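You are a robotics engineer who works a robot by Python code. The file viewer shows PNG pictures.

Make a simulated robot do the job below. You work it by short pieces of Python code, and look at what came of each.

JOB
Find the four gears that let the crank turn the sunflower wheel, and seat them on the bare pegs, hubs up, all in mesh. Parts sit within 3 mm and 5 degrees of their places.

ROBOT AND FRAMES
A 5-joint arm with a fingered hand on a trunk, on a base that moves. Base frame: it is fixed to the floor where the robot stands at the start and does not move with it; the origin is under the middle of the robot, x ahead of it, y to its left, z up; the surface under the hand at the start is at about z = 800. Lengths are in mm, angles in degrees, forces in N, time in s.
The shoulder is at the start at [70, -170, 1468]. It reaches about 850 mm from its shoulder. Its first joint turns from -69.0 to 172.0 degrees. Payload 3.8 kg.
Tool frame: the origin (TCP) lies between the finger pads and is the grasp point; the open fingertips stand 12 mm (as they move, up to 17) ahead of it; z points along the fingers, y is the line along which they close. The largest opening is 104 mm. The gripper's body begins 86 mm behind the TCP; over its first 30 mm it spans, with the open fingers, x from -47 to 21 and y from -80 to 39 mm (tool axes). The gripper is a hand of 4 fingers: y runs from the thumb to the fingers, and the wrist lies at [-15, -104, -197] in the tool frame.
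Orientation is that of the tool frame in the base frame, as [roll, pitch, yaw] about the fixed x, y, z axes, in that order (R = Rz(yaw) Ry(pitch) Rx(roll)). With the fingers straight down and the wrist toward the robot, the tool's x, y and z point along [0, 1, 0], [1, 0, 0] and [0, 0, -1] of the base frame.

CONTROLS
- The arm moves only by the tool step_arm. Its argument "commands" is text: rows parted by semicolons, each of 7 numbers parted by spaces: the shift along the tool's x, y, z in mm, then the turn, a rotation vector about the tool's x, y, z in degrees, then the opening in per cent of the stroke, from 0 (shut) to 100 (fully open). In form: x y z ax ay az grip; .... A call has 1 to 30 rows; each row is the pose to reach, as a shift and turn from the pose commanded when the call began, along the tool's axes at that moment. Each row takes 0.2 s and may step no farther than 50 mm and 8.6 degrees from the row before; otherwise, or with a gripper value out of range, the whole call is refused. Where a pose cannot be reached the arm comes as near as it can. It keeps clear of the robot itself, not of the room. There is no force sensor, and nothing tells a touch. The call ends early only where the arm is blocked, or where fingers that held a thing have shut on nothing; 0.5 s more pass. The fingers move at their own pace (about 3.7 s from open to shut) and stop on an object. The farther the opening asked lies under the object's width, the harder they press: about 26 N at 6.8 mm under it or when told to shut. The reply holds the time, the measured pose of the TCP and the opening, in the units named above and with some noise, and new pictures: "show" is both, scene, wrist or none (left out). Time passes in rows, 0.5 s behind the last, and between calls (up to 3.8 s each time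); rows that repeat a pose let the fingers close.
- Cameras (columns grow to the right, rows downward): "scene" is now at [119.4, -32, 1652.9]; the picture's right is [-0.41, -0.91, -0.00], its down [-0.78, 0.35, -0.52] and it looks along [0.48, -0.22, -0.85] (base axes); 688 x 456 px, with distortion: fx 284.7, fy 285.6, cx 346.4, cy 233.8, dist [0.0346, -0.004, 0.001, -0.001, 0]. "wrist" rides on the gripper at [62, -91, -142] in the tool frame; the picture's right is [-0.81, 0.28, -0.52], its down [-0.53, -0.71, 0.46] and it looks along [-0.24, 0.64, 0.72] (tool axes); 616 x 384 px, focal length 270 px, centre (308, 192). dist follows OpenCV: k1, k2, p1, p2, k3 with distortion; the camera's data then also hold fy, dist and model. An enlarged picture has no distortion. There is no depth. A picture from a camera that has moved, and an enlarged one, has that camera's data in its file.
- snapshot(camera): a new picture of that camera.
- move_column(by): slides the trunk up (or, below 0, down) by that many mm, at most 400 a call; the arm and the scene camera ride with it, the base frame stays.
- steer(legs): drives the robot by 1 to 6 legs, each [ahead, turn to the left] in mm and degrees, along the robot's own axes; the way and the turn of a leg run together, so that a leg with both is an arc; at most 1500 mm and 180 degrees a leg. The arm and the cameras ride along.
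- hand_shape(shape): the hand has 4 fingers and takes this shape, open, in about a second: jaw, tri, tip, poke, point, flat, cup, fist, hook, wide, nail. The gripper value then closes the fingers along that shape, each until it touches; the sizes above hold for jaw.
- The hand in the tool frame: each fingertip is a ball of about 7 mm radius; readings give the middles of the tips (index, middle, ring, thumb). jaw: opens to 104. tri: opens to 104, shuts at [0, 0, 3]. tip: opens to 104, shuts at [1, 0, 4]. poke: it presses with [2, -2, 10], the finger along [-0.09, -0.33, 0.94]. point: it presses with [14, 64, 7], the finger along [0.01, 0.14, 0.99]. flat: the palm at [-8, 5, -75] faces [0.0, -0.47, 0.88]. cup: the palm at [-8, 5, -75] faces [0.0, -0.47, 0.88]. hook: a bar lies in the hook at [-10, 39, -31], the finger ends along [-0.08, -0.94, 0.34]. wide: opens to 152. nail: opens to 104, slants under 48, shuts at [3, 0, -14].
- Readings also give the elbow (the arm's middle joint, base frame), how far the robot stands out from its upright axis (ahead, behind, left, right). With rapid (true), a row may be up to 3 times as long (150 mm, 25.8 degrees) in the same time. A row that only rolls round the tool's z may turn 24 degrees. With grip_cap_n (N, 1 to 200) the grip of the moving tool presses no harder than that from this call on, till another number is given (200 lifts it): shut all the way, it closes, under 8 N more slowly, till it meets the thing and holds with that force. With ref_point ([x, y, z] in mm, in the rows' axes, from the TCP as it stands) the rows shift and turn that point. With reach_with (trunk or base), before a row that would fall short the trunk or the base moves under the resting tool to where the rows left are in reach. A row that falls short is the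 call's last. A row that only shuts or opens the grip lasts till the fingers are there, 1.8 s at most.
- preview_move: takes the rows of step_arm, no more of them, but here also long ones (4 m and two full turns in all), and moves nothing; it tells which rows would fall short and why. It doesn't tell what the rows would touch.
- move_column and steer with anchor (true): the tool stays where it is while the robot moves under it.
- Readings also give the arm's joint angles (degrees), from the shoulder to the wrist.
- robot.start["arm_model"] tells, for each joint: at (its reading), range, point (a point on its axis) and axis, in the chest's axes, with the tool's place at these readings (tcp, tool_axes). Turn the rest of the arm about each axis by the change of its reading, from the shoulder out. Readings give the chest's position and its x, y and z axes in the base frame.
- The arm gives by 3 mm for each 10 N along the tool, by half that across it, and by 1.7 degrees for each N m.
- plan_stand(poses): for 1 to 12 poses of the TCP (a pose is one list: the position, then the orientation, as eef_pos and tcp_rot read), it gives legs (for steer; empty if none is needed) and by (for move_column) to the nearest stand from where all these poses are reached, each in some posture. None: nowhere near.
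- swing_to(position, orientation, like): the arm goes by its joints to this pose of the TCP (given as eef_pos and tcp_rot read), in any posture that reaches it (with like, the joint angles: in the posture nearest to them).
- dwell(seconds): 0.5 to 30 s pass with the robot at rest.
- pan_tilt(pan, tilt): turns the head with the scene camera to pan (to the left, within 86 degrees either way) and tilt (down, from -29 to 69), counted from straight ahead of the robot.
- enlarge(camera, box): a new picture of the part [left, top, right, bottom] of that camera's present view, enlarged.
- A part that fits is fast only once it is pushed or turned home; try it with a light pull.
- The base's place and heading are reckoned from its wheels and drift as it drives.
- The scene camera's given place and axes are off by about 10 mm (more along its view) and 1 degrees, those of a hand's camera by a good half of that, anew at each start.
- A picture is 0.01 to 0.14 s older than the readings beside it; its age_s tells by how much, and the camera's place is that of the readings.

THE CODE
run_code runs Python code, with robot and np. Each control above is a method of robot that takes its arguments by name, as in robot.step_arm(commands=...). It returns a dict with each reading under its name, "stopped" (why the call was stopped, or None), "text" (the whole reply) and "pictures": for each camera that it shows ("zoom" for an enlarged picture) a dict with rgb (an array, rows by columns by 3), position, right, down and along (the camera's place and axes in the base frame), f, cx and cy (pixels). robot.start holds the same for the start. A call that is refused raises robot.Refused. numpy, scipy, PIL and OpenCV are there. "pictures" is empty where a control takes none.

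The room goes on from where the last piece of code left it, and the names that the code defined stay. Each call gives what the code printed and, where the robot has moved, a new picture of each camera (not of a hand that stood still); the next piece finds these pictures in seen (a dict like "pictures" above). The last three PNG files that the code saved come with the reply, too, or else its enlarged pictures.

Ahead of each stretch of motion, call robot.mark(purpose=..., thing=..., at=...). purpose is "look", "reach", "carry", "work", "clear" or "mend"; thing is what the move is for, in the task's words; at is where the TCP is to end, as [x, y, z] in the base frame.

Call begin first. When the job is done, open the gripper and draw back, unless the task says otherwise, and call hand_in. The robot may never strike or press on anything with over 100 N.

Request:
begin()

```text
The code runs in /workdir/runs/start0.
t: 0.0
eef_pos: [347.5, -486.2, 1008.2]
tcp_rot: [180.0, 0.0, 89.9]
gripper_width: 103.6
shape: jaw
fingertips: [[6.4, 57.9, 2.2], [-11.3, 58.4, 3.7], [-28.1, 58.6, -0.4], [-0.6, -59.1, 2.2]]
joint angles: [-53.0, 86.6, 0.0, 97.4, 0.0, -7.4, 86.6]
elbow: [71.3, -509.1, 1430.9]
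trunk travel left (down, up): [-921.0, 19.0]
robot x, y, heading: [-1.2, -1.3, 0.2]
stands out: [424.0, 272.0, 309.0, 575.0]
chest position: [-0.9, -0.0, 1468.5]
chest axes: [[1.0, 0.0, 0.0], [0.0, 1.0, 0.0003], [0.0, -0.0003, 1.0]]
head pan, tilt: [-24.4, 58.5]
at 0 s; pictures: scene, wrist
```

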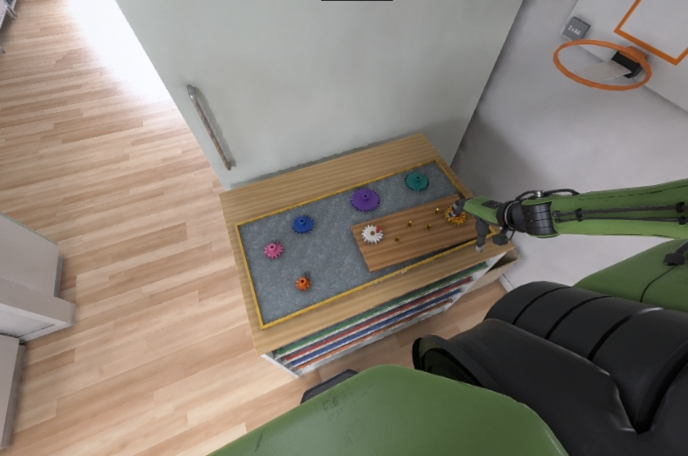

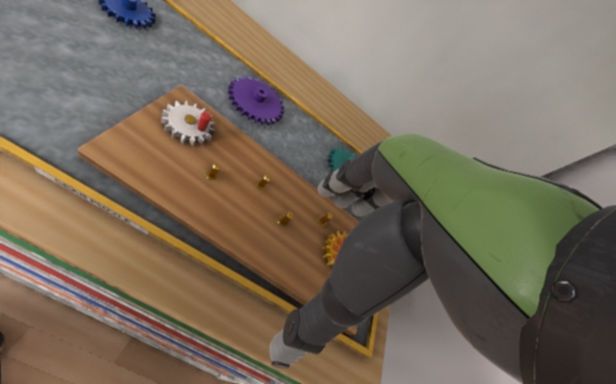

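```python
import json
from PIL import Image
print({k:v for k,v in robot.start.items() if k not in('pictures','text')})
for k,p in robot.start['pictures'].items():
    print(k,{a:b for a,b in p.items() if a!='rgb'})
z1=robot.enlarge(camera='scene',box=[340,160,490,280])
print(z1['text'])
print({a:b for a,b in z1['pictures']['zoom'].items() if a!='rgb'}, z1['pictures']['zoom']['rgb'].shape)
z2=robot.enlarge(camera='scene',box=[240,190,360,310])
z3=robot.enlarge(camera='wrist',box=[140,60,380,290])
```

```text
{'stopped': None, 't': 0.0, 'eef_pos': [347.5, -486.2, 1008.2], 'tcp_rot': [180.0, 0.0, 89.9], 'gripper_width': 103.6, 'shape': 'jaw', 'fingertips': [[6.4, 57.9, 2.2], [-11.3, 58.4, 3.7], [-28.1, 58.6, -0.4], [-0.6, -59.1, 2.2]], 'joint angles': [-53.0, 86.6, 0.0, 97.4, 0.0, -7.4, 86.6], 'elbow': [71.3, -509.1, 1430.9], 'trunk travel left (down, up)': [-921.0, 19.0], 'robot x, y, heading': [-1.2, -1.3, 0.2], 'stands out': [424.0, 272.0, 309.0, 575.0], 'chest position': [-0.9, -0.0, 1468.5], 'chest axes': [[1.0, 0.0, 0.0], [0.0, 1.0, 0.0003], [0.0, -0.0003, 1.0]], 'head pan, tilt': [-24.4, 58.5], 'arm_model': {'at': [-53.0, 86.61, 0.0, 97.38, 0.0, -7.38, 86.62], 'range': [[-66.0, 170.0], [-23.0, 147.0], [0.0, 0.0], [2.0, 144.0], [0.0, 0.0], [-115.0, 115.0], [-172.0, 172.0]], 'point': [[70.0, -100.0, 0.1], [70.0, -169.1, 0.1], [65.2, -270.8, -3.5], [71.8, -508.1, -35.5], [127.4, -525.8, -111.0], [243.6, -501.2, -262.8], [276.7, -501.2, -306.8]], 'axis': [[0.0, -1.0, 0.0003], [-0.6018, 0.0002, 0.7986], [0.0, 0.0, 0.0], [0.7972, -0.0589, 0.6008], [0.0, 0.0, 0.0], [0.7972, -0.0589, 0.6008], [0.6018, -0.0003, -0.7986]], 'slides': [False, False, False, False, False, False, False], 'tcp': [348.0, -486.2, -460.1], 'tool_axes': [[0.0001, 1.0, -0.0003], [1.0, -0.0001, 0.0], [0.0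, -0.0003, -1.0]]}}
scene {'position': array([ 119.4,  -32. , 1652.9]), 'right': array([-4.132e-01, -9.107e-01, -3.000e-04]), 'down': array([-0.7766,  0.3525, -0.5222]), 'along': array([ 0.4756, -0.2156, -0.8528]), 'f': 284.7, 'cx': 346.4, 'cy': 233.8, 'fy': 285.6, 'dist': array([ 0.0346, -0.004 ,  0.001 , -0.001 ,  0.    ]), 'model': 'radial', 'age_s': 0.031}
wrist {'position': array([ 257.5, -425. , 1150.4]), 'right': array([ 0.2757, -0.8104,  0.5169]), 'down': array([-0.7126, -0.5332, -0.4559]), 'along': array([ 0.6451, -0.2427, -0.7246]), 'f': 269.6, 'cx': 308.0, 'cy': 192.0, 'age_s': 0.047}
3.79 times; it has an f, cx and cy of its own
{'position': array([ 119.4,  -32. , 1652.9]), 'right': array([-4.132e-01, -9.107e-01, -3.000e-04]), 'down': array([-0.7766,  0.3525, -0.5222]), 'along': array([ 0.4756, -0.2156, -0.8528]), 'f': 1077.7, 'cx': 86.1, 'cy': 278.0, 'age_s': 0.031} (452, 688, 3)
at 0 s; pictures: 002_zoom.png, 003_zoom.png, 004_zoom.png
```

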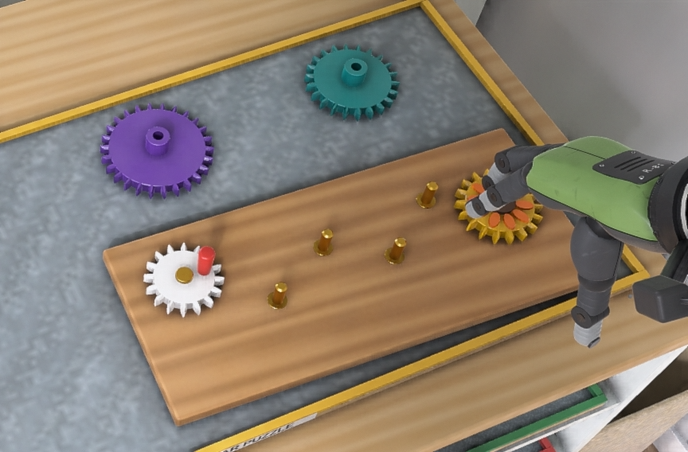

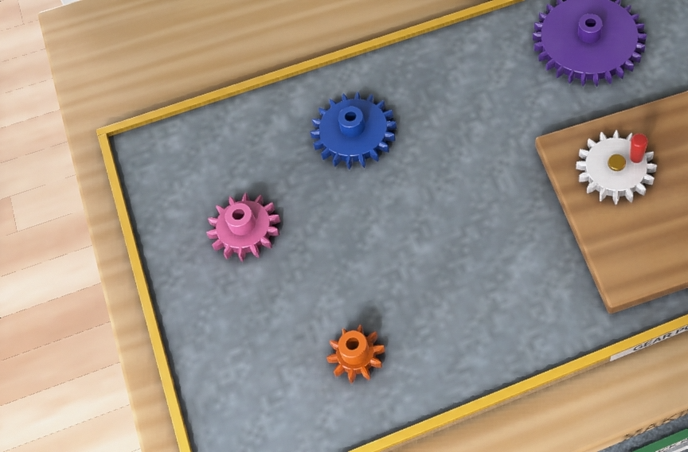

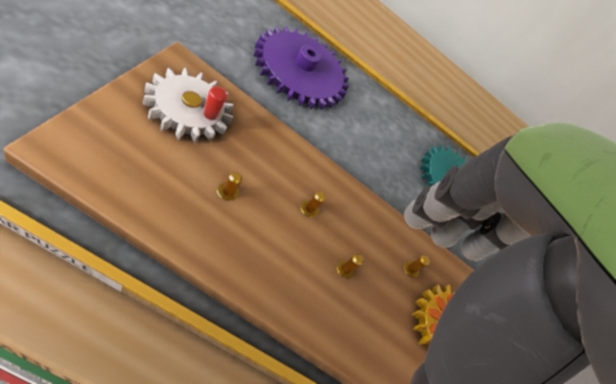

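```python
import cv2
def zoom(cam,cx,cy,w):
    h=w*(456/688 if cam=='scene' else 384/616)
    r=robot.enlarge(camera=cam,box=[cx-w/2,cy-h/2,cx+w/2,cy+h/2])
    return r['pictures']['zoom']
def save(p,name,scale=1):
    im=p['rgb'] if isinstance(p,dict) else p
    im=np.asarray(im).astype(np.uint8)
    if scale!=1: im=cv2.resize(im,None,fx=scale,fy=scale,interpolation=cv2.INTER_CUBIC)
    Image.fromarray(im).save(name)
def ray(p,u,v):
    d=p['along']+p['right']*(u-p['cx'])/p['f']+p['down']*(v-p['cy'])/p.get('fy',p['f'])
    return np.array(p['position'],float),d/np.linalg.norm(d)
def onz(p,u,v,z):
    o,d=ray(p,u,v); return o+d*(z-o[2])/d[2]
def proj(p,X):
    X=np.asarray(X,float)-p['position']
    z=X@p['along']
    return np.stack([p['cx']+p['f']*(X@p['right'])/z,p['cy']+p.get('fy',p['f'])*(X@p['down'])/z],-1)
Z={}
for n,(u,v) in dict(pink=(273,250),blue=(303,224),orange=(303,284),purple=(366,200),teal=(417,182),crank=(372,234),pegs=(417,226),sun=(456,215)).items():
    Z[n]=zoom('scene',u,v,70)
    print(n,Z[n]['f'],Z[n]['rgb'].shape)
def crop(p,x0,y0,x1,y1): return p['rgb'][y0:y1,x0:x1]
save(np.vstack([np.hstack([Z['pink']['rgb'],Z['blue']['rgb']]),np.hstack([Z['orange']['rgb'],Z['purple']['rgb']])]),'a.png')
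save(np.vstack([np.hstack([Z['teal']['rgb'],Z['crank']['rgb']]),np.hstack([Z['pegs']['rgb'],Z['sun']['rgb']])]),'b.png')
```

```text
pink 2784.5 (452, 688, 3)
blue 2784.5 (452, 688, 3)
orange 2794.2 (452, 688, 3)
purple 2784.5 (452, 688, 3)
teal 2789.3 (452, 688, 3)
crank 2784.5 (452, 688, 3)
pegs 2784.5 (452, 688, 3)
sun 2789.3 (452, 688, 3)
at 0 s; pictures: a.png, b.png
```

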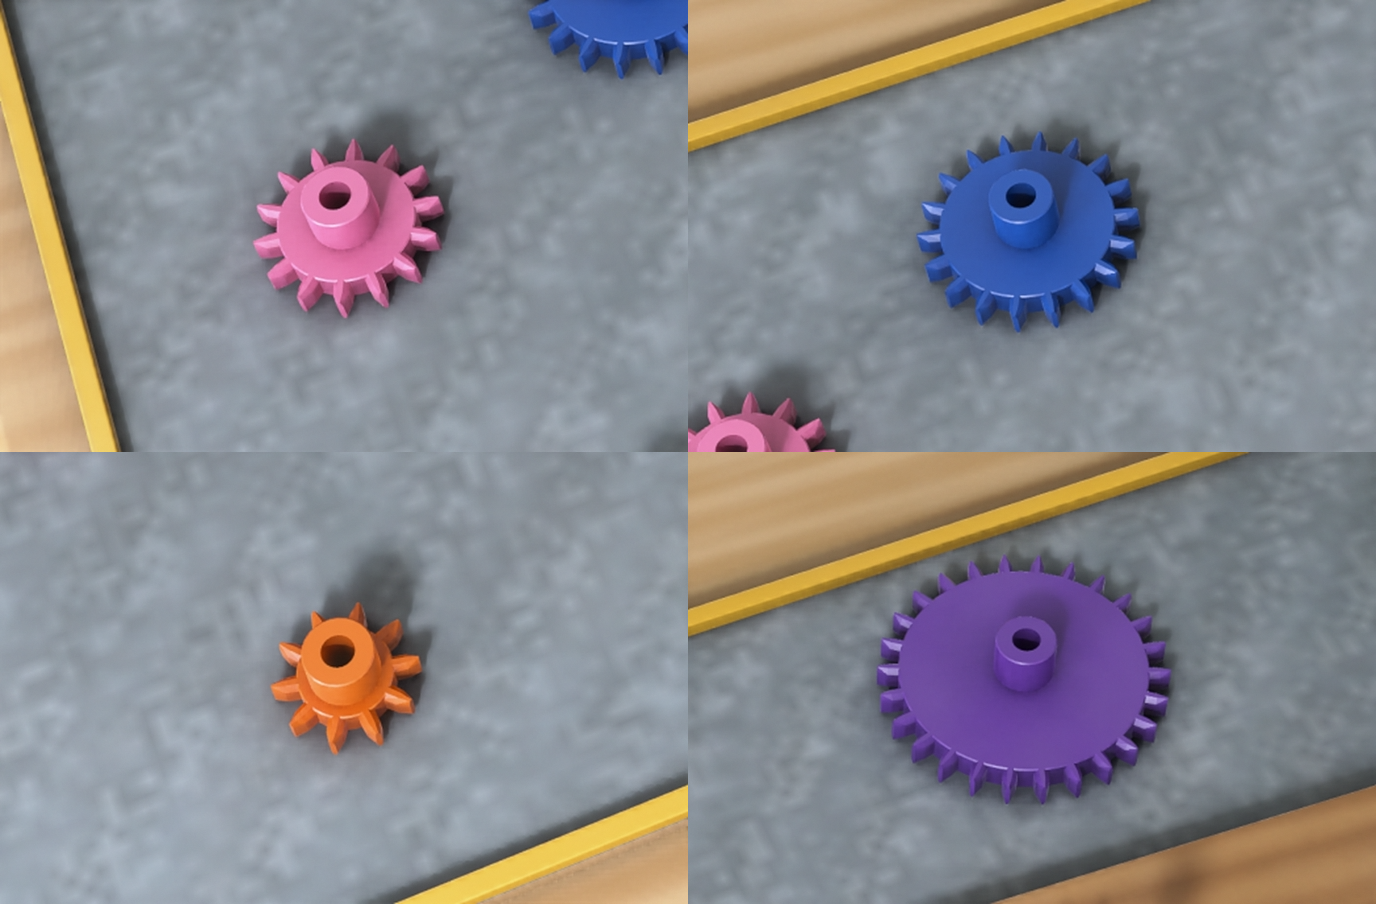

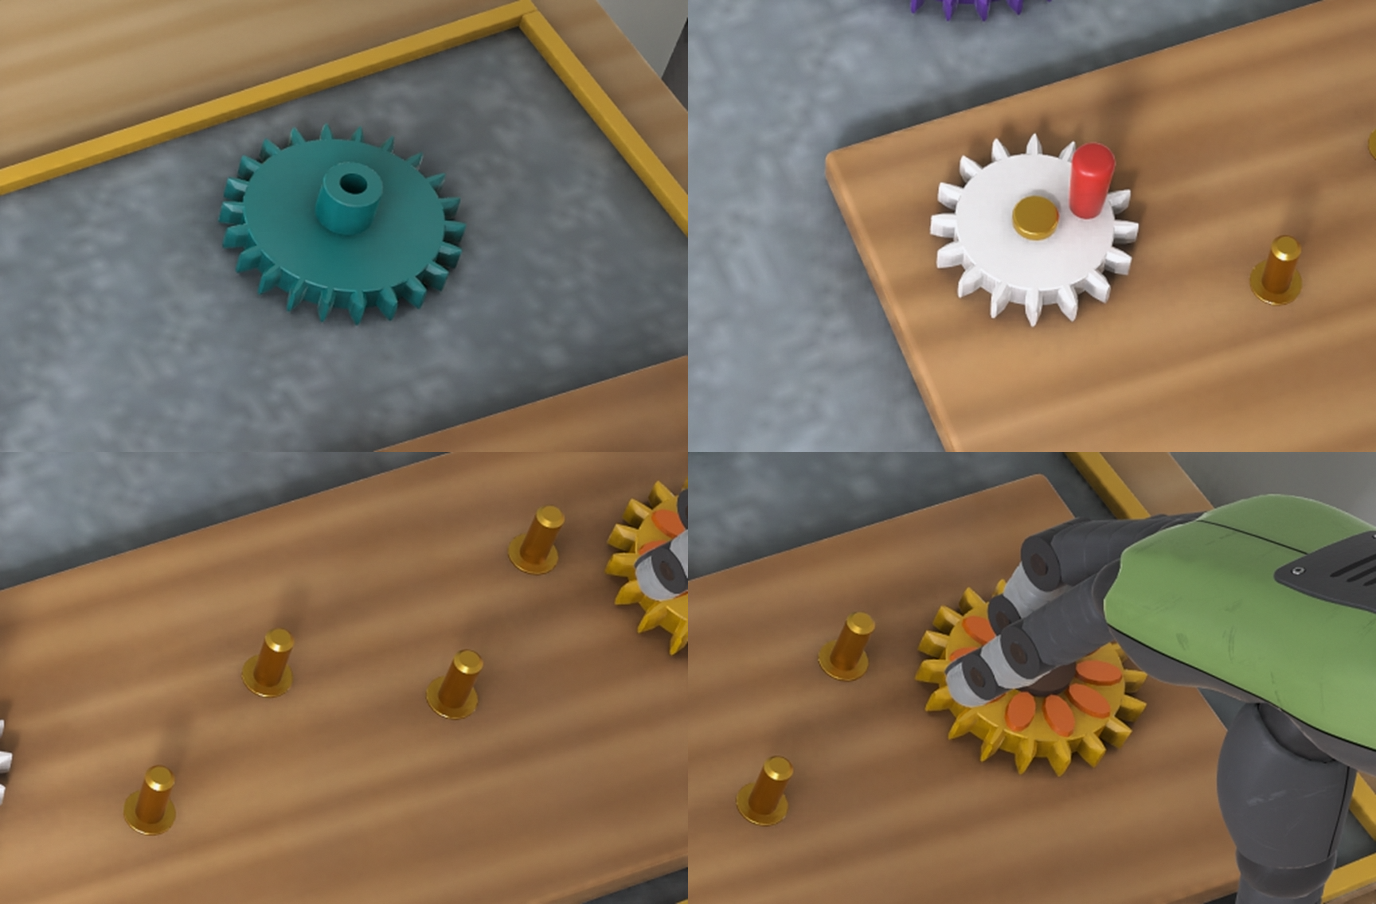

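```python
W={}
for n,(u,v) in dict(crank=(190,130),pegs12=(240,178),pegs34=(305,220),purple=(256,102),sun=(335,248),blue=(127,35)).items():
    W[n]=zoom('wrist',u,v,100)
    print(n,W[n]['f'],W[n]['rgb'].shape,W[n]['position'])
save(np.vstack([np.hstack([W['crank']['rgb'],W['pegs12']['rgb']]),np.hstack([W['pegs34']['rgb'],W['purple']['rgb']])]),'a.png')
save(np.hstack([W['sun']['rgb'],W['blue']['rgb']]),'b.png')
for z in (800,815):
  P=[onz(Z['crank'],1035-688,222,z+8)]+[onz(Z['pegs'],u,v-452,z) for u,v in [(150,812),(268,675),(452,696),(533,553)]]+[onz(Z['sun'],1031-688,683-452,z+8)]
  P=np.array(P);print(P.round(1));print(np.linalg.norm(np.diff(P[:,:2],axis=0),axis=1))
```

```text
crank 1659.2 (384, 616, 3) [ 257.5 -425.  1150.4]
pegs12 1659.2 (384, 616, 3) [ 257.5 -425.  1150.4]
pegs34 1659.2 (384, 616, 3) [ 257.5 -425.  1150.4]
purple 1659.2 (384, 616, 3) [ 257.5 -425.  1150.4]
sun 1659.2 (384, 616, 3) [ 257.5 -425.  1150.4]
blue 1659.2 (384, 616, 3) [ 257.5 -425.  1150.4]
[[ 554.3 -328.1  808. ]
 [ 500.7 -397.5  800. ]
 [ 533.5 -465.7  800. ]
 [ 498.  -521.9  800. ]
 [ 539.6 -584.7  800. ]
 [ 498.  -636.8  808. ]]
[87.64918019 75.6006867  66.52225279 75.3119119  66.60241431]
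[[ 546.5 -322.9  823. ]
 [ 494.  -391.1  815. ]
 [ 526.2 -458.1  815. ]
 [ 491.3 -513.3  815. ]
 [ 532.2 -575.   815. ]
 [ 491.3 -626.   823. ]]
[86.10255342 74.27109319 65.35232221 73.98739709 65.39172448]
at 0 s; pictures: a.png, b.png
```

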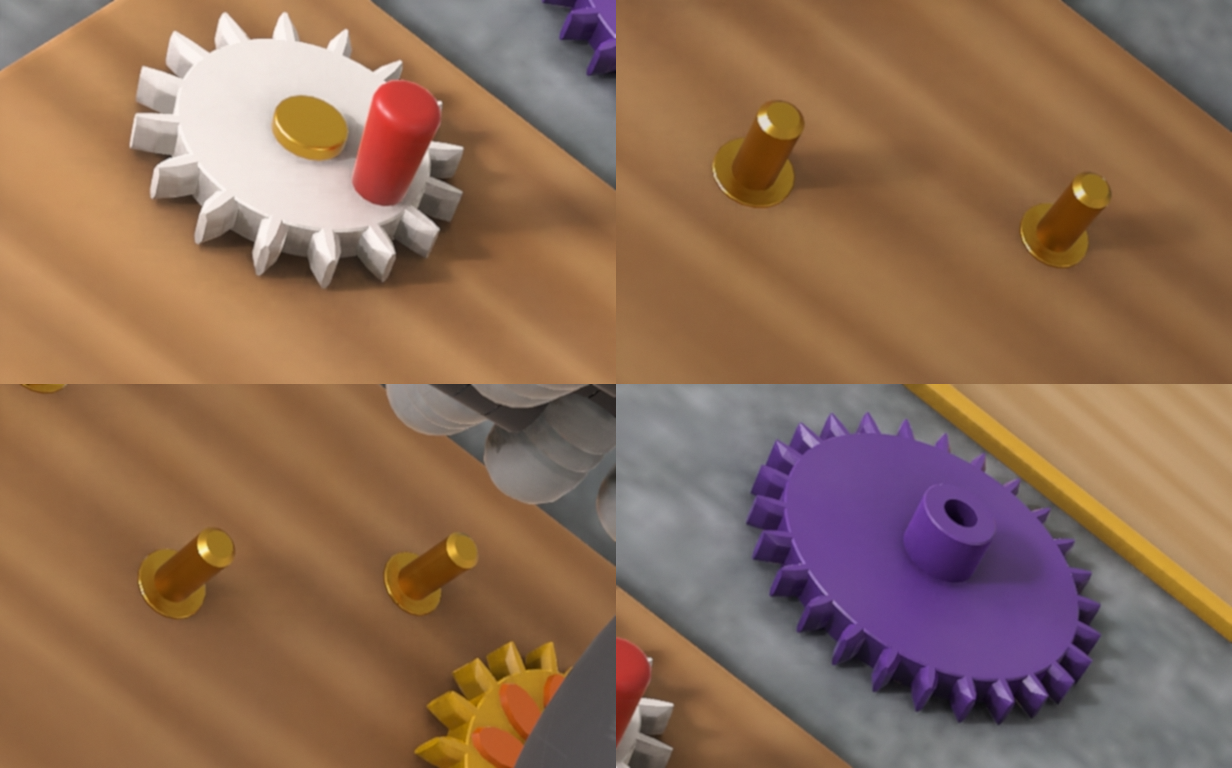

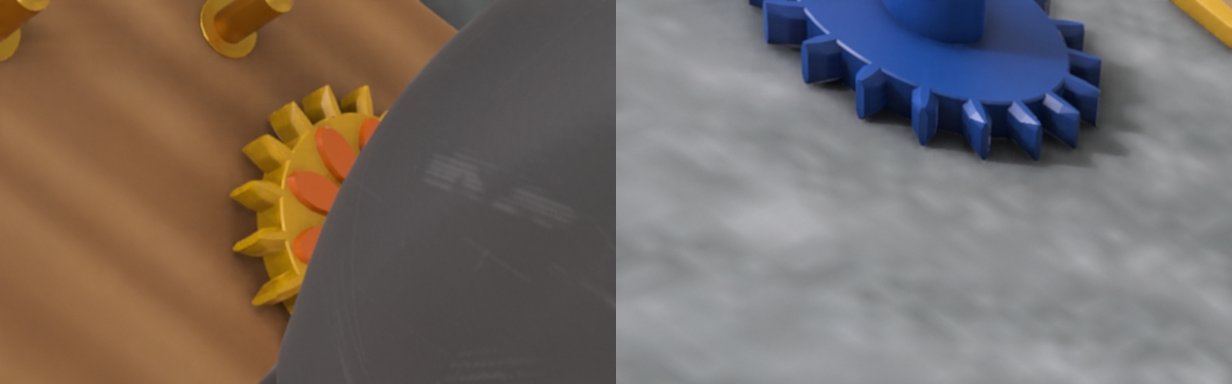

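```python
from scipy.spatial.transform import Rotation as Rot
from scipy.optimize import least_squares
np.set_printoptions(suppress=True,precision=2,linewidth=160)
def tri(obs):
    A=np.zeros((3,3));b=np.zeros(3);rs=[]
    for p,u,v in obs:
        o,d=ray(p,u,v);M=np.eye(3)-np.outer(d,d);A+=M;b+=M@o;rs.append((o,M))
    X=np.linalg.solve(A,b);return X,[round(float(np.linalg.norm(M@(X-o))),1) for o,M in rs]
print('p1 base',tri([(Z['pegs'],150,360),(W['pegs12'],753-616,172)]))
print('p1 top',tri([(Z['pegs'],159.5,325),(W['pegs12'],780-616,118)]))
print('p2 base',tri([(Z['pegs'],268,223),(W['pegs12'],1054-616,235)]))
print('p3 base',tri([(Z['pegs'],452,244),(W['pegs34'],172,583-384)]))
print('p4 base',tri([(Z['pegs'],533,101),(W['pegs34'],413,582-384)]))
print('purple hub',tri([(Z['purple'],1026-688,639-452),(W['purple'],960-616,513-384)]))
G0={n:onz(Z[n],u,v,828) for n,(u,v) in dict(pink=(335,195),blue=(333,195),orange=(338,199),purple=(338,187),teal=(353,184)).items()}
print(G0)
am=robot.start['arm_model']
JI=[0,1,3,5,6]
def fk(q):
    R=np.eye(3);t=np.zeros(3);pts=[]
    for k,j in enumerate(JI):
        a=np.array(am['axis'][j],float);a/=np.linalg.norm(a);p=np.array(am['point'][j])
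        pts.append(R@p+t)
        Rj=Rot.from_rotvec(a*np.radians(q[k]-am['at'][j])).as_matrix()
        t=t+R@(p-Rj@p);R=R@Rj
    return R@np.array(am['tcp'])+t,R@np.array(am['tool_axes']).T,pts
lo=np.array([am['range'][j][0] for j in JI]);hi=np.array([am['range'][j][1] for j in JI])
q0=np.array([am['at'][j] for j in JI])
def ikdown(P,h,qs=None,base=(0,0),ax=(0,0,1)):
    def f(q):
        p,R,_=fk(q);return np.r_[p+[base[0],base[1],h]-P,200*(R@np.array(ax)-[0,0,-1])]
    s=least_squares(f,q0 if qs is None else qs,bounds=(lo,hi))
    p,R,pts=fk(s.x)
    return s.x,np.degrees(np.arctan2(R[1,0],R[0,0])),np.linalg.norm(s.fun),pts
T=dict(G0);T.update(p1=[494,-391,840],p2=[526,-458,840],p3=[491,-513,840],p4=[532,-575,840])
for n,P in T.items():
    print(n,np.array(P))
    for h in (1468,1400,1350,1300,1250,1200,1150,1100):
        q,y,e,pts=ikdown(np.array(P,float),h);print('  ',h,q,round(y,1),round(e,1))
```

```text
p1 base (array([ 496.19, -394.62,  802.26]), [3.5, 3.5])
p1 top (array([ 496.69, -394.43,  825.81]), [3.4, 3.4])
p2 base (array([ 532.56, -465.39,  796.12]), [3.0, 3.0])
p3 base (array([ 500.4 , -526.37,  787.57]), [3.3, 3.3])
p4 base (array([ 548.69, -596.58,  779.19]), [1.5, 1.5])
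purple hub (array([ 707.08, -376.36,  815.74]), [0.7, 0.7])
{'pink': array([634.88,   2.89, 828.  ]), 'blue': array([ 691.78, -121.21,  828.  ]), 'orange': array([480.12, -47.01, 828.  ]), 'purple': array([ 699.14, -371.9 ,  828.  ]), 'teal': array([ 695.73, -595.62,  828.  ])}
pink [634.88   2.89 828.  ]
   1468 [ 40.75 -10.9   10.89 -13.12 -12.7 ] 107.0 30.2
   1400 [ 36.42 -11.87  32.56 -33.64 -15.93] 110.0 0.0
   1350 [ 31.39 -12.86  52.05 -48.51 -18.37] 111.6 0.0
   1300 [-55.03 147.   120.51 -24.61 172.  ] 69.5 335.4
   1250 [-50.49 147.   122.7  -24.01 172.  ] 70.9 315.6
   1200 [-45.58 147.   124.71 -23.   170.78] 73.7 298.0
   1150 [-40.18 147.   126.51 -21.38 166.96] 79.2 282.6
   1100 [-34.7  147.   127.91 -19.33 163.79] 84.1 269.4
blue [ 691.78 -121.21  828.  ]
   1468 [ 43.11  -2.12  10.95 -12.63  -1.87] 92.8 53.2
   1400 [ 48.66  -2.31  10.93 -21.07  -2.21] 93.5 13.1
   1350 [ 42.12  -2.48  34.77 -39.95  -3.03] 94.1 0.0
   1300 [-60.58 147.   106.68 -21.53 172.  ] 67.6 276.8
   1250 [-56.31 147.   108.6  -20.8  172.  ] 68.6 256.0
   1200 [-51.73 147.   110.36 -19.67 170.79] 71.0 237.7
   1150 [-46.69 147.   111.93 -17.9  166.7 ] 76.0 221.7
   1100 [-41.6  147.   113.07 -15.64 163.14] 80.7 208.3
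orange [480.12 -47.01 828.  ]
   1468 [  3.69 -10.06  68.92 -36.85 -16.8 ] 104.2 0.0
   1400 [  0.47 -11.78  86.7  -51.84 -19.79] 106.1 0.0
   1350 [  0.15 -13.08  97.04 -62.25 -22.05] 108.0 0.0
   1300 [-45.57  92.18 135.65 -11.55  64.37] 133.1 255.2
   1250 [-42.51 107.21 136.95 -11.12  76.03] 137.1 228.9
   1200 [-38.68 118.3  138.51 -13.29  91.65] 132.7 204.8
   1150 [-40.84 147.   138.64 -28.58 152.6 ] 92.4 173.7
   1100 [-33.74 147.   140.56 -25.11 148.39] 98.8 157.7
purple [ 699.14 -371.9   828.  ]
   1468 [ 42.88  14.31  11.   -12.64  16.25] 68.2 79.8
   1400 [ 48.03  15.02  11.03 -19.68  16.03] 66.6 40.2
   1350 [ 52.54  15.57  11.02 -26.5   15.48] 65.4 15.4
   1300 [-66.   147.    87.53 -14.3  163.91] 72.1 159.5
   1250 [-66.   147.    84.73 -12.51 165.73] 70.5 122.4
   1200 [-66.   147.    81.06  -9.49 167.44] 69.1 92.3
   1150 [-63.32 147.    79.17  -5.29 165.32] 71.3 73.5
   1100 [-58.32 147.    79.06  -0.45 160.26] 76.4 59.8
teal [ 695.73 -595.62  828.  ]
   1468 [ 41.74  27.34  11.02 -11.92  29.25] 50.5 152.0
   1400 [ 46.25  28.54  11.   -16.47  28.52] 48.6 114.5
   1350 [ 50.16  29.45  10.93 -20.72  27.5 ] 47.2 90.4
   1300 [-66.   131.67  74.53  -9.51 154.58] 63.0 189.9
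   1250 [-66.   133.06  71.06  -6.83 155.61] 63.3 153.9
   1200 [-66.   134.42  66.76  -3.03 156.5 ] 63.8 120.7
   1150 [-66.   135.73  61.35   2.37 157.18] 64.5 91.3
   1100 [-66.   137.02  54.59   9.79 157.59] 65.6 67.1
p1 [ 494 -391  840]
   1468 [  8.57  20.56  59.94 -37.48  35.27] 57.3 0.0
   1400 [  4.59  23.67  78.76 -54.41  41.73] 52.5 0.0
   1350 [  4.19  25.87  89.03 -66.19  46.35] 48.0 0.0
   1300 [-66.   133.44 104.17 -25.96 147.73] 73.9 59.8
   1250 [-66.   135.61 104.78 -29.42 151.02] 72.4 13.8
   1200 [-57.21 128.95 106.91 -23.14 135.61] 81.9 0.0
   1150 [-46.47 120.59  98.29  10.1   99.98] 116.8 0.0
   1100 [-43.77 124.03  88.17  36.82  83.78] 142.1 0.0
p2 [ 526 -458  840]
   1468 [ 22.96  23.25  35.45 -29.23  37.2 ] 49.3 0.0
   1400 [ 15.28  26.45  61.5  -50.67  45.61] 43.3 0.0
   1350 [ 14.09  28.63  72.96 -63.35  50.6 ] 38.2 0.0
   1300 [-66.   129.53  94.55 -19.53 147.52] 69.6 68.9
   1250 [-66.   131.63  92.67 -18.72 149.42] 69.6 23.8
   1200 [-60.67 129.12  92.14 -12.92 140.87] 76.0 0.0
   1150 [-50.52 122.49  88.79   6.21 117.01] 97.0 0.0
   1100 [-45.64 122.2   80.58  29.03 100.66] 118.1 0.0
p3 [ 491 -513  840]
   1468 [ 21.69  27.44  32.9  -29.16  45.41] 40.1 0.0
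   1400 [ 13.48  31.1   59.65 -52.77  56.63] 31.5 0.0
   1350 [ 12.72  33.43  70.55 -66.97  63.29] 23.9 0.0
   1300 [-66.   121.19  91.43 -18.68 143.99] 64.1 56.7
   1250 [-66.   123.42  89.2  -17.17 145.64] 64.5 12.2
   1200 [-56.05 116.51  87.31  -3.35 123.89] 81.0 0.0
   1150 [-49.32 113.98  77.26  25.82  98.29] 110.1 0.0
   1100 [-47.55 117.05  68.21  46.7   86.95] 128.5 0.0
p4 [ 532 -575  840]
   1468 [ 34.84  29.71  10.93 -16.02  39.63] 39.9 38.8
   1400 [ 41.74  31.58  10.19 -26.65  40.49] 33.5 0.3
   1350 [ 29.35  33.89  42.71 -52.88  53.9 ] 24.2 0.0
   1300 [-66.   120.92  82.38 -13.   146.32] 60.8 84.7
   1250 [-66.   122.9   78.63  -9.15 147.2 ] 62.0 43.9
   1200 [-66.   124.95  72.29  -0.77 146.88] 64.8 6.2
   1150 [-58.06 121.36  69.44  12.08 131.37] 77.9 0.0
   1100 [-51.91 119.69  63.78  28.52 117.09] 93.3 0.0
at 0 s; pictures: none, as the robot has not moved
```

```python
S0=robot.start['pictures']['scene']
def undist(p,u,v):
    K=np.array([[p['f'],0,p['cx']],[0,p['fy'],p['cy']],[0,0,1]])
    return cv2.undistortPoints(np.array([[[u,v]]],float),K,np.array(p['dist']),P=K)[0,0]
for n,(u,v,z) in dict(cab_fl=(258,354,797),cab_bl=(219,193,797),cab_br=(422,132,797),cab_fr=(514,247,797),tray_fl=(262,329,805),tray_bl=(235,225,805),tray_br=(438,159,805),foot=(297,377,0),base1=(303,392,250),base2=(351,369,250),fr_l=(226,188,0),fr_r=(455,170,0),wall=(500,280,0)).items():
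    print(n,onz(S0,*undist(S0,u,v),z))
poses=[[635,3,822,180,0,120],[480,-47,822,180,0,125],[699,-372,822,180,0,85],[696,-596,822,180,0,65],[494,-391,835,180,0,80],[532,-575,835,180,0,55]]
r=robot.plan_stand(poses=poses);print(r['text'])
a=robot.enlarge(camera='scene',box=[240,250,540,450])
a=robot.enlarge(camera='scene',box=[400,100,688,300])
```

```text
cab_fl [342.71 136.57 797.  ]
cab_bl [965.03 120.25 797.  ]
cab_br [ 942.26 -777.29  797.  ]
cab_fr [ 314.1  -745.24  797.  ]
tray_fl [400.87 107.43 805.  ]
tray_bl [788.49  97.4  805.  ]
tray_br [ 765.13 -741.12  805.  ]
foot [359.26 139.47   0.  ]
base1 [258.56 108.59 250.  ]
base2 [ 252.89 -115.03  250.  ]
fr_l [1779.47  205.08    0.  ]
fr_r [ 1221.93 -1467.14     0.  ]
wall [  349.71 -1172.49     0.  ]
legs: None
by: None
at 0 s; pictures: scene, wrist, 020_zoom.png, 021_zoom.png
```

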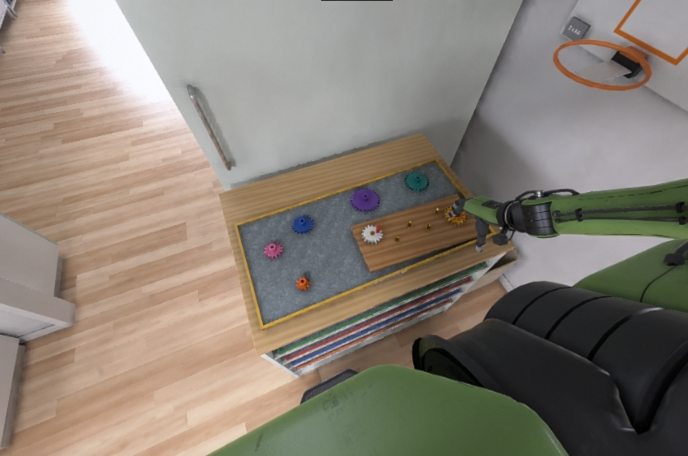

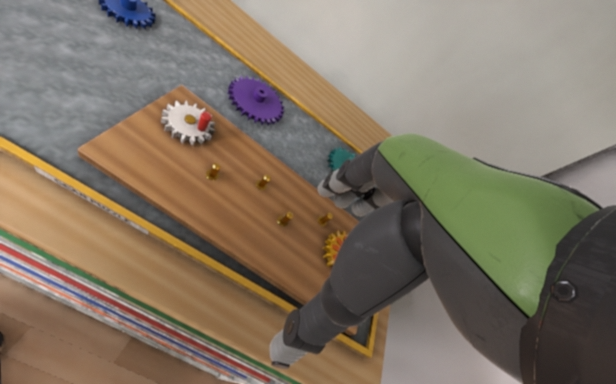

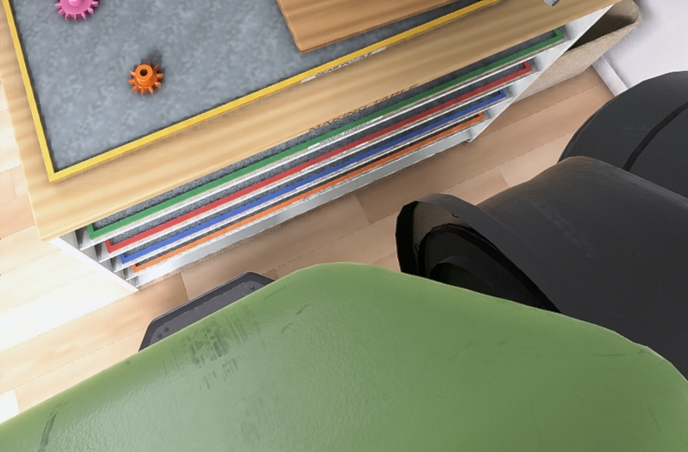

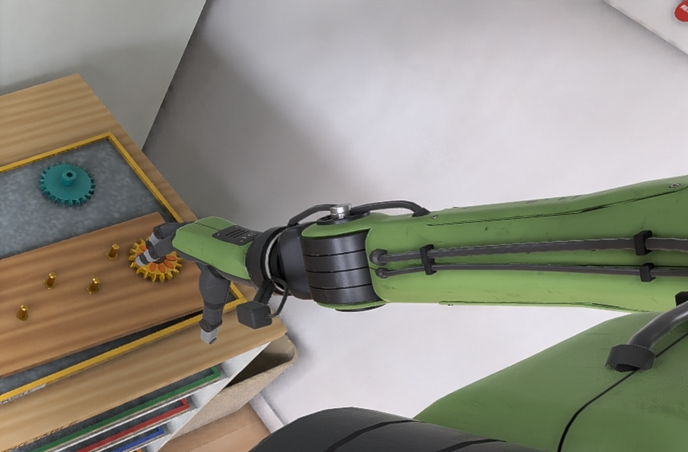

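```python
def Rz(a): return Rot.from_euler('z',a,degrees=True).as_matrix()
def Rdown(yaw): return Rot.from_euler('xyz',[180,0,yaw],degrees=True).as_matrix()
def ik6(P,Rt,base,qs=None,h0=1200):
    Rb=Rz(base[2])
    def f(x):
        p,R,_=fk(x[:5]);return np.r_[Rb@p+[base[0],base[1],x[5]]-P,200*Rot.from_matrix(Rb@R@Rt.T).as_rotvec()]
    s=least_squares(f,np.r_[q0 if qs is None else qs,h0],bounds=(np.r_[lo,600],np.r_[hi,1487]))
    return s.x[:5],s.x[5],np.linalg.norm(s.fun)
def corr(P,a=1.5):
    P=np.array(P,float);c=np.array([119,-32,0]);return Rz(a)@(P-c)+c
for base in [(0,0,0),(25,-200,0),(25,-250,15)]:
    print('BASE',base)
    for n,P in T.items():
        if n=='blue':continue
        P=corr(P);print(' ',n,P)
        for yaw in range(60,181,15):
            q,h,e=ik6(P,Rdown(yaw),base,qs=[-50,110,90,0,110])
            if e<0.5: print('     ',yaw,q.round(0),round(h))
```

```text
BASE (0, 0, 0)
  pink [633.79  16.39 828.  ]
  orange [480.39 -37.55 828.  ]
  purple [ 707.84 -356.6   828.  ]
  teal [ 710.28 -580.33  828.  ]
  p1 [ 503.27 -381.06  840.  ]
      75 [-64. 137. 106. -29. 150.] 1221
      90 [-53. 128. 106. -16. 128.] 1177
      105 [-48. 124. 103.  -2. 112.] 1154
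      120 [-45. 123.  98.  13. 100.] 1131
      135 [-43. 125.  92.  30.  90.] 1100
      150 [-40. 128.  85.  47.  82.] 1052
  p2 [ 537.01 -447.2   840.  ]
      75 [-62. 133.  92. -14. 145.] 1201
      90 [-53. 127.  91.  -1. 127.] 1156
      105 [-48. 124.  86.  14. 113.] 1121
      120 [-44. 125.  80.  32. 102.] 1077
      135 [-40. 128.  71.  52.  95.] 1004
  p3 [ 503.46 -503.1   840.  ]
      75 [-60. 122.  88.  -9. 134.] 1206
      90 [-53. 117.  85.   5. 117.] 1177
      105 [-50. 116.  80.  20. 104.] 1149
      120 [-47. 117.  73.  37.  94.] 1112
      135 [-46. 121.  65.  55.  86.] 1056
  p4 [ 546.07 -564.    840.  ]
      75 [-60. 125.  70.   9. 137.] 1154
      90 [-53. 122.  65.  25. 122.] 1101
      105 [-48. 123.  56.  45. 112.] 1030
BASE (25, -200, 0)
  pink [633.79  16.39 828.  ]
  orange [480.39 -37.55 828.  ]
  purple [ 707.84 -356.6   828.  ]
  teal [ 710.28 -580.33  828.  ]
  p1 [ 503.27 -381.06  840.  ]
  p2 [ 537.01 -447.2   840.  ]
      120 [-31. 144. 115.   6. 124.] 1018
  p3 [ 503.46 -503.1   840.  ]
      90 [-53. 138. 121. -31. 138.] 1169
      105 [-46. 131. 118. -16. 119.] 1144
      120 [-43. 128. 114.  -2. 105.] 1128
      135 [-40. 128. 109.  14.  94.] 1106
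      150 [-38. 131. 103.  31.  86.] 1070
      165 [-32. 136.  96.  51.  80.] 998
  p4 [ 546.07 -564.    840.  ]
      75 [-66. 143. 104. -29. 156.] 1224
      90 [-53. 134. 106. -16. 134.] 1164
      105 [-47. 129. 103.  -1. 118.] 1132
      120 [-43. 128.  98.  14. 105.] 1102
      135 [-39. 129.  92.  32.  96.] 1058
      150 [-33. 134.  82.  55.  91.] 962
BASE (25, -250, 15)
  pink [633.79  16.39 828.  ]
  orange [480.39 -37.55 828.  ]
  purple [ 707.84 -356.6   828.  ]
  teal [ 710.28 -580.33  828.  ]
      90 [-63. 133.  77.   1. 146.] 1153
      105 [-53. 129.  75.  15. 129.] 1092
      120 [-47. 129.  68.  34. 117.] 1024
  p1 [ 503.27 -381.06  840.  ]
      105 [-53. 143. 135. -45. 143.] 1161
      120 [-46. 133. 133. -31. 121.] 1141
      135 [-43. 128. 129. -16. 105.] 1136
      150 [-41. 127. 124.  -1.  93.] 1129
      165 [-40. 129. 118.  14.  84.] 1111
      180 [-37. 133. 113.  29.  76.] 1080
  p2 [ 537.01 -447.2   840.  ]
      90 [-64. 139. 122. -46. 152.] 1225
      105 [-53. 126. 123. -33. 126.] 1189
      120 [-49. 120. 120. -19. 108.] 1181
      135 [-47. 118. 115.  -5.  95.] 1176
      150 [-46. 120. 109.  10.  85.] 1165
      165 [-46. 123. 104.  25.  76.] 1148
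      180 [-46. 127.  99.  38.  67.] 1124
  p3 [ 503.46 -503.1   840.  ]
      90 [-58. 115. 124. -44. 127.] 1230
      105 [-53. 106. 120. -30. 106.] 1232
      120 [-52. 103. 115. -16.  91.] 1237
      135 [-52. 105. 109.  -1.  81.] 1236
      150 [-53. 108. 104.  13.  72.] 1229
      165 [-54. 113.  99.  25.  63.] 1217
      180 [-56. 119.  95.  37.  55.] 1204
  p4 [ 546.07 -564.    840.  ]
      90 [-57. 111. 109. -29. 123.] 1243
      105 [-53. 105. 105. -15. 105.] 1240
      120 [-52. 104. 100.  -1.  92.] 1236
      135 [-52. 106.  94.  14.  82.] 1225
      150 [-52. 109.  89.  28.  73.] 1209
      165 [-54. 114.  83.  41.  64.] 1189
      180 [-56. 119.  78.  53.  55.] 1170
at 0 s; pictures: none, as the robot has not moved
```

```python
b1=zoom('scene',330,385,90)
b2=robot.enlarge(camera='wrist',box=[0,260,200,384])['pictures']['zoom']
save(b1,'a.png');save(b2,'b.png')
QD=np.array([20,10,70,-60,20.])
def ikd(P,h,base,qs=None,ax=(0,0,1)):
    Rb=Rz(base[2])
    def f(q):
        p,R,_=fk(q);return np.r_[Rb@p+[base[0],base[1],h]-P,200*(Rb@R@np.array(ax)-[0,0,-1])]
    s=least_squares(f,QD if qs is None else qs,bounds=(lo,hi))
    p,R,pts=fk(s.x);R=Rb@R
    return s.x,np.degrees(np.arctan2(R[1,0],R[0,0])),np.linalg.norm(s.fun),[Rb@a+[base[0],base[1],h] for a in pts]
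for base in [(0,0,0),(10,-130,0),(0,-150,15),(0,-200,15)]:
    print('BASE',base)
    for n,P in T.items():
        if n=='blue':continue
        P=corr(P);P[2]-=5;s=''
        for h in (1450,1400,1350,1300,1250,1200,1150):
            q,y,e,pts=ikd(P,h,base)
            s+=(f'{h}:{y:5.0f}({q[1]:3.0f},{q[2]:3.0f},{q[3]:4.0f}) ' if e<.5 else f'{h}:'+' '*20)
        print(f'{n:7s}',s)
```

```text
BASE (0, 0, 0)
pink    1450:                    1400:  111(-13, 26, -30) 1350:  113(-14, 49, -47) 1300:  115(-15, 62, -58) 1250:  117(-16, 70, -68) 1200:  118(-17, 77, -77) 1150:  119(-17, 82, -85) 
orange  1450:  106(-11, 72, -40) 1400:  107(-13, 85, -51) 1350:  109(-14, 95, -61) 1300:  112(-15,104, -72) 1250:  114(-17,112, -82) 1200:  117(-17,117, -93) 1150:  119(-18,122,-103) 
purple  1450:                    1400:                    1350:                    1300:   66( 15, 15, -35) 1250:   64( 16, 41, -54) 1200:   63( 16, 51, -64) 1150:   62( 17, 58, -73) 
teal    1450:                    1400:                    1350:                    1300:                    1250:                    1200:                    1150:                    
p1      1450:   58( 20, 63, -41) 1400:   55( 22, 77, -53) 1350:   51( 24, 87, -64) 1300:   46( 26, 96, -76) 1250:   42( 28,102, -87) 1200:   37( 29,107, -98) 1150:   34( 30,111,-108) 
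p2      1450:   50( 23, 40, -33) 1400:   46( 25, 59, -48) 1350:   42( 27, 71, -61) 1300:   37( 29, 80, -73) 1250:   32( 31, 87, -84) 1200:   28( 32, 92, -94) 1150:   25( 33, 95,-102) 
p3      1450:   41( 27, 38, -34) 1400:   35( 30, 57, -50) 1350:   28( 32, 69, -64) 1300:   21( 34, 77, -77) 1250:   14( 36, 83, -89) 1200:    9( 37, 87, -99) 1150:    6( 39, 90,-108) 
p4      1450:                    1400:                    1350:   28( 33, 40, -49) 1300:   22( 35, 53, -64) 1250:   17( 36, 61, -75) 1200:   13( 38, 66, -85) 1150:   11( 40, 70, -93) 
BASE (10, -130, 0)
pink    1450:                    1400:                    1350:                    1300:                    1250:                    1200:                    1150:                    
orange  1450:  125(-22, 60, -38) 1400:                    1350:                    1300:                    1250:                    1200:                    1150:                    
purple  1450:                    1400:                    1350:   81(  5, 26, -35) 1300:   80(  6, 47, -51) 1250:   80(  6, 58, -62) 1200:   79(  6, 66, -71) 1150:   79(  7, 72, -79) 
teal    1450:                    1400:                    1350:                    1300:                    1250:                    1200:   53( 23, 35, -57) 1150:   51( 24, 44, -67) 
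p1      1450:   77(  9, 75, -42) 1400:   75( 11, 88, -53) 1350:   74( 12, 98, -64) 1300:   72( 13,107, -74) 1250:   70( 14,114, -84) 1200:   68( 15,120, -95) 1150:   66( 15,124,-105) 
p2      1450:   68( 14, 64, -40) 1400:   66( 16, 77, -52) 1350:   63( 17, 88, -63) 1300:   60( 19, 97, -73) 1250:   57( 20,104, -83) 1200:   54( 21,109, -94) 1150:   52( 22,113,-103) 
p3      1450:   59( 20, 66, -41) 1400:   56( 22, 80, -53) 1350:   52( 24, 90, -65) 1300:   47( 26, 98, -76) 1250:   42( 28,105, -88) 1200:   38( 29,110, -99) 1150:   34( 30,114,-109) 
p4      1450:   52( 22, 44, -35) 1400:   48( 24, 61, -49) 1350:   44( 26, 73, -61) 1300:   39( 28, 82, -73) 1250:   34( 30, 89, -84) 1200:   30( 31, 94, -94) 1150:   27( 32, 97,-103) 
BASE (0, -150, 15)
pink    1450:                    1400:                    1350:  125(-12, 42, -43) 1300:  126(-13, 56, -55) 1250:  128(-13, 66, -65) 1200:  129(-14, 72, -74) 1150:  130(-15, 77, -82) 
orange  1450:  124(-13, 68, -39) 1400:  126(-14, 81, -50) 1350:  128(-16, 92, -61) 1300:  131(-17,100, -71) 1250:  134(-19,107, -82) 1200:  136(-20,113, -92) 1150:  139(-20,117,-103) 
purple  1450:                    1400:   77( 17, 22, -28) 1350:   74( 18, 48, -47) 1300:   71( 19, 61, -59) 1250:   69( 21, 70, -69) 1200:   67( 22, 76, -78) 1150:   65( 23, 81, -86) 
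teal    1450:                    1400:                    1350:                    1300:   47( 34, 14, -38) 1250:   39( 36, 38, -59) 1200:   35( 38, 48, -70) 1150:   33( 39, 54, -79) 
p1      1450:   77( 21, 81, -43) 1400:   74( 24, 93, -54) 1350:   69( 27,104, -66) 1300:   63( 29,112, -78) 1250:   56( 31,119, -92) 1200:   50( 32,124,-105) 1150:                    
p2      1450:   65( 26, 71, -43) 1400:   60( 29, 84, -56) 1350:   53( 32, 94, -69) 1300:   44( 34,101, -83) 1250:   35( 35,107, -97) 1200:   27( 36,110,-110) 1150:                    
p3      1450:   56( 31, 73, -44) 1400:   48( 34, 85, -59) 1350:   34( 37, 94, -77) 1300:   15( 37, 98, -97) 1250:                    1200:                    1150:                    
p4      1450:   43( 33, 54, -42) 1400:   32( 35, 67, -60) 1350:   16( 37, 74, -79) 1300:   -3( 38, 76, -97) 1250:  -26( 38, 71,-114) 1200:                    1150:                    
BASE (0, -200, 15)
pink    1450:                    1400:                    1350:                    1300:  131(-16, 42, -49) 1250:  133(-17, 54, -61) 1200:  135(-17, 62, -70) 1150:  136(-18, 67, -78) 
orange  1450:  131(-16, 59, -37) 1400:  133(-18, 74, -49) 1350:  136(-20, 84, -60) 1300:  140(-22, 93, -71) 1250:                    1200:                    1150:                    
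purple  1450:                    1400:   83( 13, 26, -30) 1350:   81( 14, 49, -47) 1300:   79( 15, 62, -59) 1250:   77( 16, 71, -68) 1200:   75( 17, 78, -78) 1150:   74( 18, 83, -86) 
teal    1450:                    1400:                    1350:                    1300:   48( 31, 38, -51) 1250:   43( 33, 50, -64) 1200:   40( 35, 58, -75) 1150:   38( 36, 63, -83) 
p1      1450:   84( 16, 83, -43) 1400:   82( 18, 95, -54) 1350:   79( 20,105, -65) 1300:   75( 22,114, -76) 1250:   70( 24,121, -88) 1200:   66( 25,127,-100) 1150:   62( 26,131,-113) 
p2      1450:   73( 22, 74, -43) 1400:   69( 24, 87, -54) 1350:   64( 27, 97, -66) 1300:   58( 29,105, -79) 1250:   52( 31,112, -92) 1200:   46( 32,116,-104) 1150:                    
p3      1450:   66( 28, 77, -43) 1400:   60( 31, 90, -56) 1350:   51( 34, 99, -70) 1300:   40( 35,107, -86) 1250:   28( 36,112,-103) 1200:                    1150:                    
p4      1450:   53( 30, 62, -43) 1400:   45( 33, 75, -58) 1350:   34( 35, 84, -74) 1300:   21( 37, 90, -90) 1250:    8( 38, 93,-106) 1200:                    1150:
at 0 s; pictures: a.png, b.png
```

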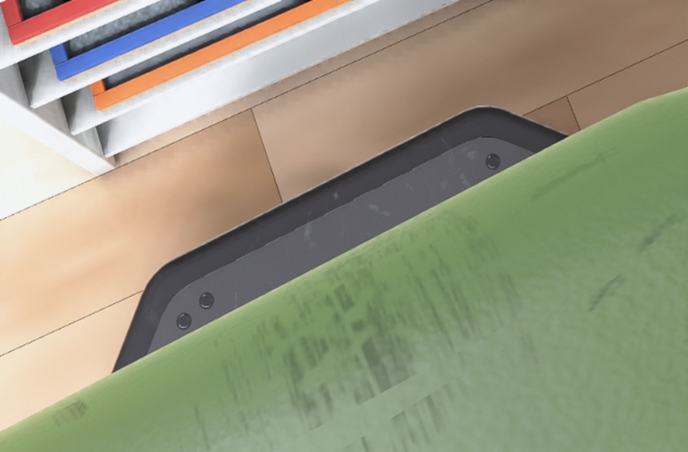

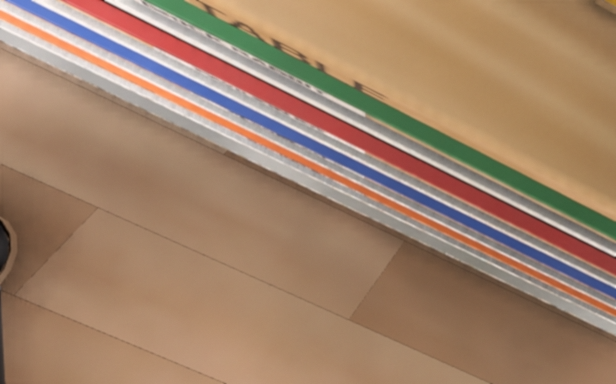

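```python
for z in (100,200,300):
    print(z,[onz(b1,u,v,z)[:2] for u,v in [(113,370),(150,280),(168,262),(470,108),(495,108),(567,135)]])
    print('   wrist',[onz(b2,u,v,z)[:2] for u,v in [(10,245),(2,220),(2,290),(3,380)]])
print('cab foot',[onz(b1,u,v,0)[:2] for u,v in [(113,168),(455,2)]],[onz(b2,u,v,0)[:2] for u,v in [(0,48),(610,340)]])
print('cab top',[onz(b2,u,v,795)[:2] for u,v in [(235,2),(612,205)]])
for yy in (-900,-1000,-1100):
    o,d=ray(S0,*undist(S0,553,55));print('hoop',o+d*(yy-o[1])/d[1])
r=robot.plan_stand(poses=[[710,-580,823,180,0,45]]);print(r['text'])
r=robot.plan_stand(poses=[[710,-580,823,180,0,55]]);print(r['text'])
r=robot.plan_stand(poses=[[708,-357,823,180,0,64]]);print(r['text'])
r=robot.plan_stand(poses=[[708,-357,823,180,0,69],[710,-580,823,180,0,39],[634,16,823,180,0,128],[480,-37,823,180,0,134]]);print(r['text'])
```

```text
100 [array([234.02, 154.68]), array([270.12, 117.52]), array([274.77, 103.9 ]), array([ 276.6 , -103.88]), array([ 269.94, -118.56]), array([ 236.55, -153.99])]
   wrist [array([ 220.57, -166.78]), array([ 233.11, -149.14]), array([ 193.94, -185.57]), array([ 146.46, -230.45])]
200 [array([226.64, 142.66]), array([260.41, 107.9 ]), array([264.76,  95.15]), array([266.48, -99.26]), array([ 260.25, -112.99]), array([ 229.01, -146.13])]
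   wrist [array([ 224.09, -191.37]), array([ 235.44, -175.4 ]), array([ 199.99, -208.37]), array([ 157.03, -248.97])]
300 [array([219.26, 130.64]), array([250.7 ,  98.27]), array([254.76,  86.4 ]), array([256.36, -94.63]), array([ 250.55, -107.41]), array([ 221.47, -138.28])]
   wrist [array([ 227.6 , -215.95]), array([ 237.76, -201.66]), array([ 206.05, -231.16]), array([ 167.6 , -267.49])]
cab foot [array([352.95, 127.05]), array([ 352.83, -126.96])] [array([345.23, -14.69]), array([ 316.08, -670.5 ])]
cab top [array([ 320.75, -336.62]), array([ 312.45, -479.82])]
hoop [ 649.5  -900.   1222.95]
hoop [  710.58 -1000.    1173.41]
hoop [  771.65 -1100.    1123.88]
legs: [[0.0, -90.0], [225.0, 0.0], [0.0, 105.0]]
by: -500.0
legs: [[0.0, -90.0], [300.0, 0.0], [0.0, 105.0]]
by: -500.0
legs: [[0.0, -90.0], [150.0, 0.0], [0.0, 105.0]]
by: -400.0
legs: None
by: None
at 0 s; pictures: scene, wrist
```

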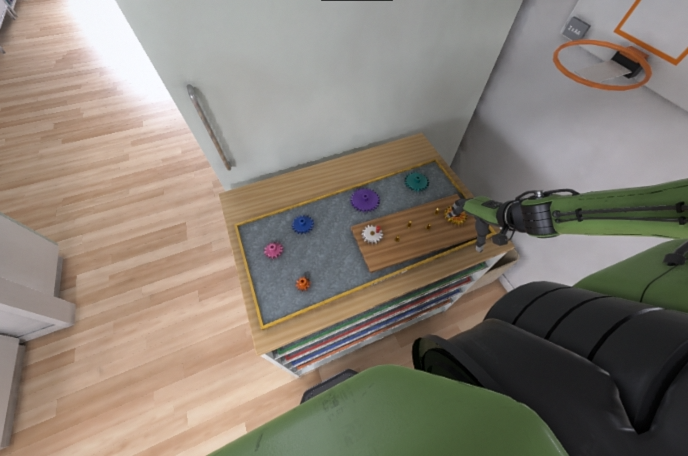

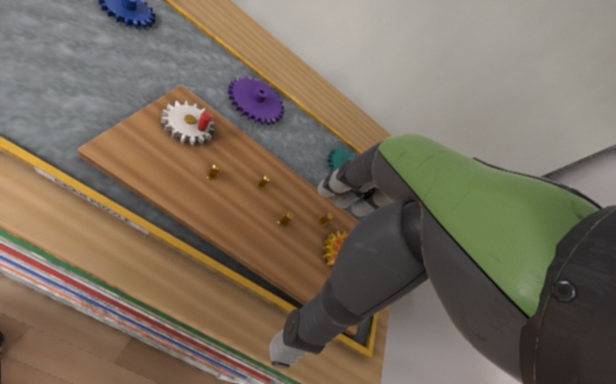

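```python
from scipy import ndimage as ndi
def samp(im,uv):
    return np.stack([ndi.map_coordinates(im[...,c],[uv[...,1],uv[...,0]],order=1,mode='nearest') for c in range(im.shape[2])],-1)
def rect(p,c,z,half=60,ppm=5):
    g=np.arange(-half,half,1/ppm)
    Y,X=np.meshgrid(-g,-g)   # up = +x, left = +y
    P=np.stack([c[0]+X,c[1]+Y,np.full_like(X,z)],-1)
    return samp(p['rgb'].astype(float),proj(p,P)).clip(0,255).astype(np.uint8)
def fitcirc(p,c,r,search=1.0,arc=(0,360),fixr=False,iters=3,n=72,sig=0.8):
    im=ndi.gaussian_filter(p['rgb'].astype(float),(sig,sig,0))
    c=np.array(c,float);a=np.radians(np.linspace(arc[0],arc[1],n,endpoint=False))
    D=np.stack([np.cos(a),np.sin(a),0*a],-1)
    for it in range(iters):
        s=np.linspace(-search,search,41)
        P=c+D[:,None,:]*(r+s)[None,:,None]
        v=samp(im,proj(p,P));g=np.linalg.norm(np.gradient(v,axis=1),axis=-1)
        g=ndi.gaussian_filter1d(g,1.5,axis=1)
        k=g.argmax(1);ok=(k>0)&(k<40);e=s[k];w=np.sqrt(g.max(1)/g.max());
        A=np.c_[D[:,:2],np.ones(n)*(0 if fixr else 1)]
        sol=least_squares(lambda x:((A@x-e)*w)[ok],np.zeros(3),loss='cauchy',f_scale=0.1)
        c[:2]+=sol.x[:2];r+=0 if fixr else sol.x[2];search=max(search*0.75,0.5)
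    return c,r,float(np.median(np.abs(sol.fun)))
def drawc(im,p,c,r,col=(0,255,0),sc=1):
    a=np.linspace(0,2*np.pi,60);P=np.array(c)+r*np.stack([np.cos(a),np.sin(a),0*a],-1)
    cv2.polylines(im,[(((proj(p,P)+.5)*sc-.5)*16).astype(np.int32)],True,col,1,cv2.LINE_AA,4)
Wp=zoom('wrist',213.5,171,36);Wh=zoom('wrist',260,96,36);Wt=zoom('wrist',178,128,40);Wt2=zoom('wrist',243,108,40)
save(np.vstack([np.hstack([Wp['rgb'],Wh['rgb']]),np.hstack([Wt['rgb'],Wt2['rgb']])]),'a.png')
ims=[]
for n in ('pink','orange','purple','teal'):
    c,r,e=fitcirc(Z[n],G0[n],11);c2,r2,e2=fitcirc(Z[n],G0[n],5.2)
    print(n,c,r,e,c2,r2,e2)
    ims.append(rect(Z[n],c,808))
save(np.vstack([np.hstack(ims[:2]),np.hstack(ims[2:])]),'b.png')
```

```text
pink [634.86   3.06 828.  ] 11.09534213472686 0.04383836087736941 [634.86   3.14 828.  ] 5.364969102331816 0.02745178264545234
orange [480.46 -46.69 828.  ] 11.17790441832188 0.08015562275407673 [480.28 -46.77 828.  ] 5.357615509076172 0.026284807937017225
purple [ 699.1  -371.89  828.  ] 11.124584990565108 0.0492831691054923 [ 699.06 -371.76  828.  ] 5.346980861009263 0.05006535769043195
teal [ 695.8  -595.32  828.  ] 11.759514630306937 0.07200069118276255 [ 696.08 -595.74  828.  ] 5.330542593973053 0.03533333685581458
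at 0 s; pictures: a.png, b.png
```

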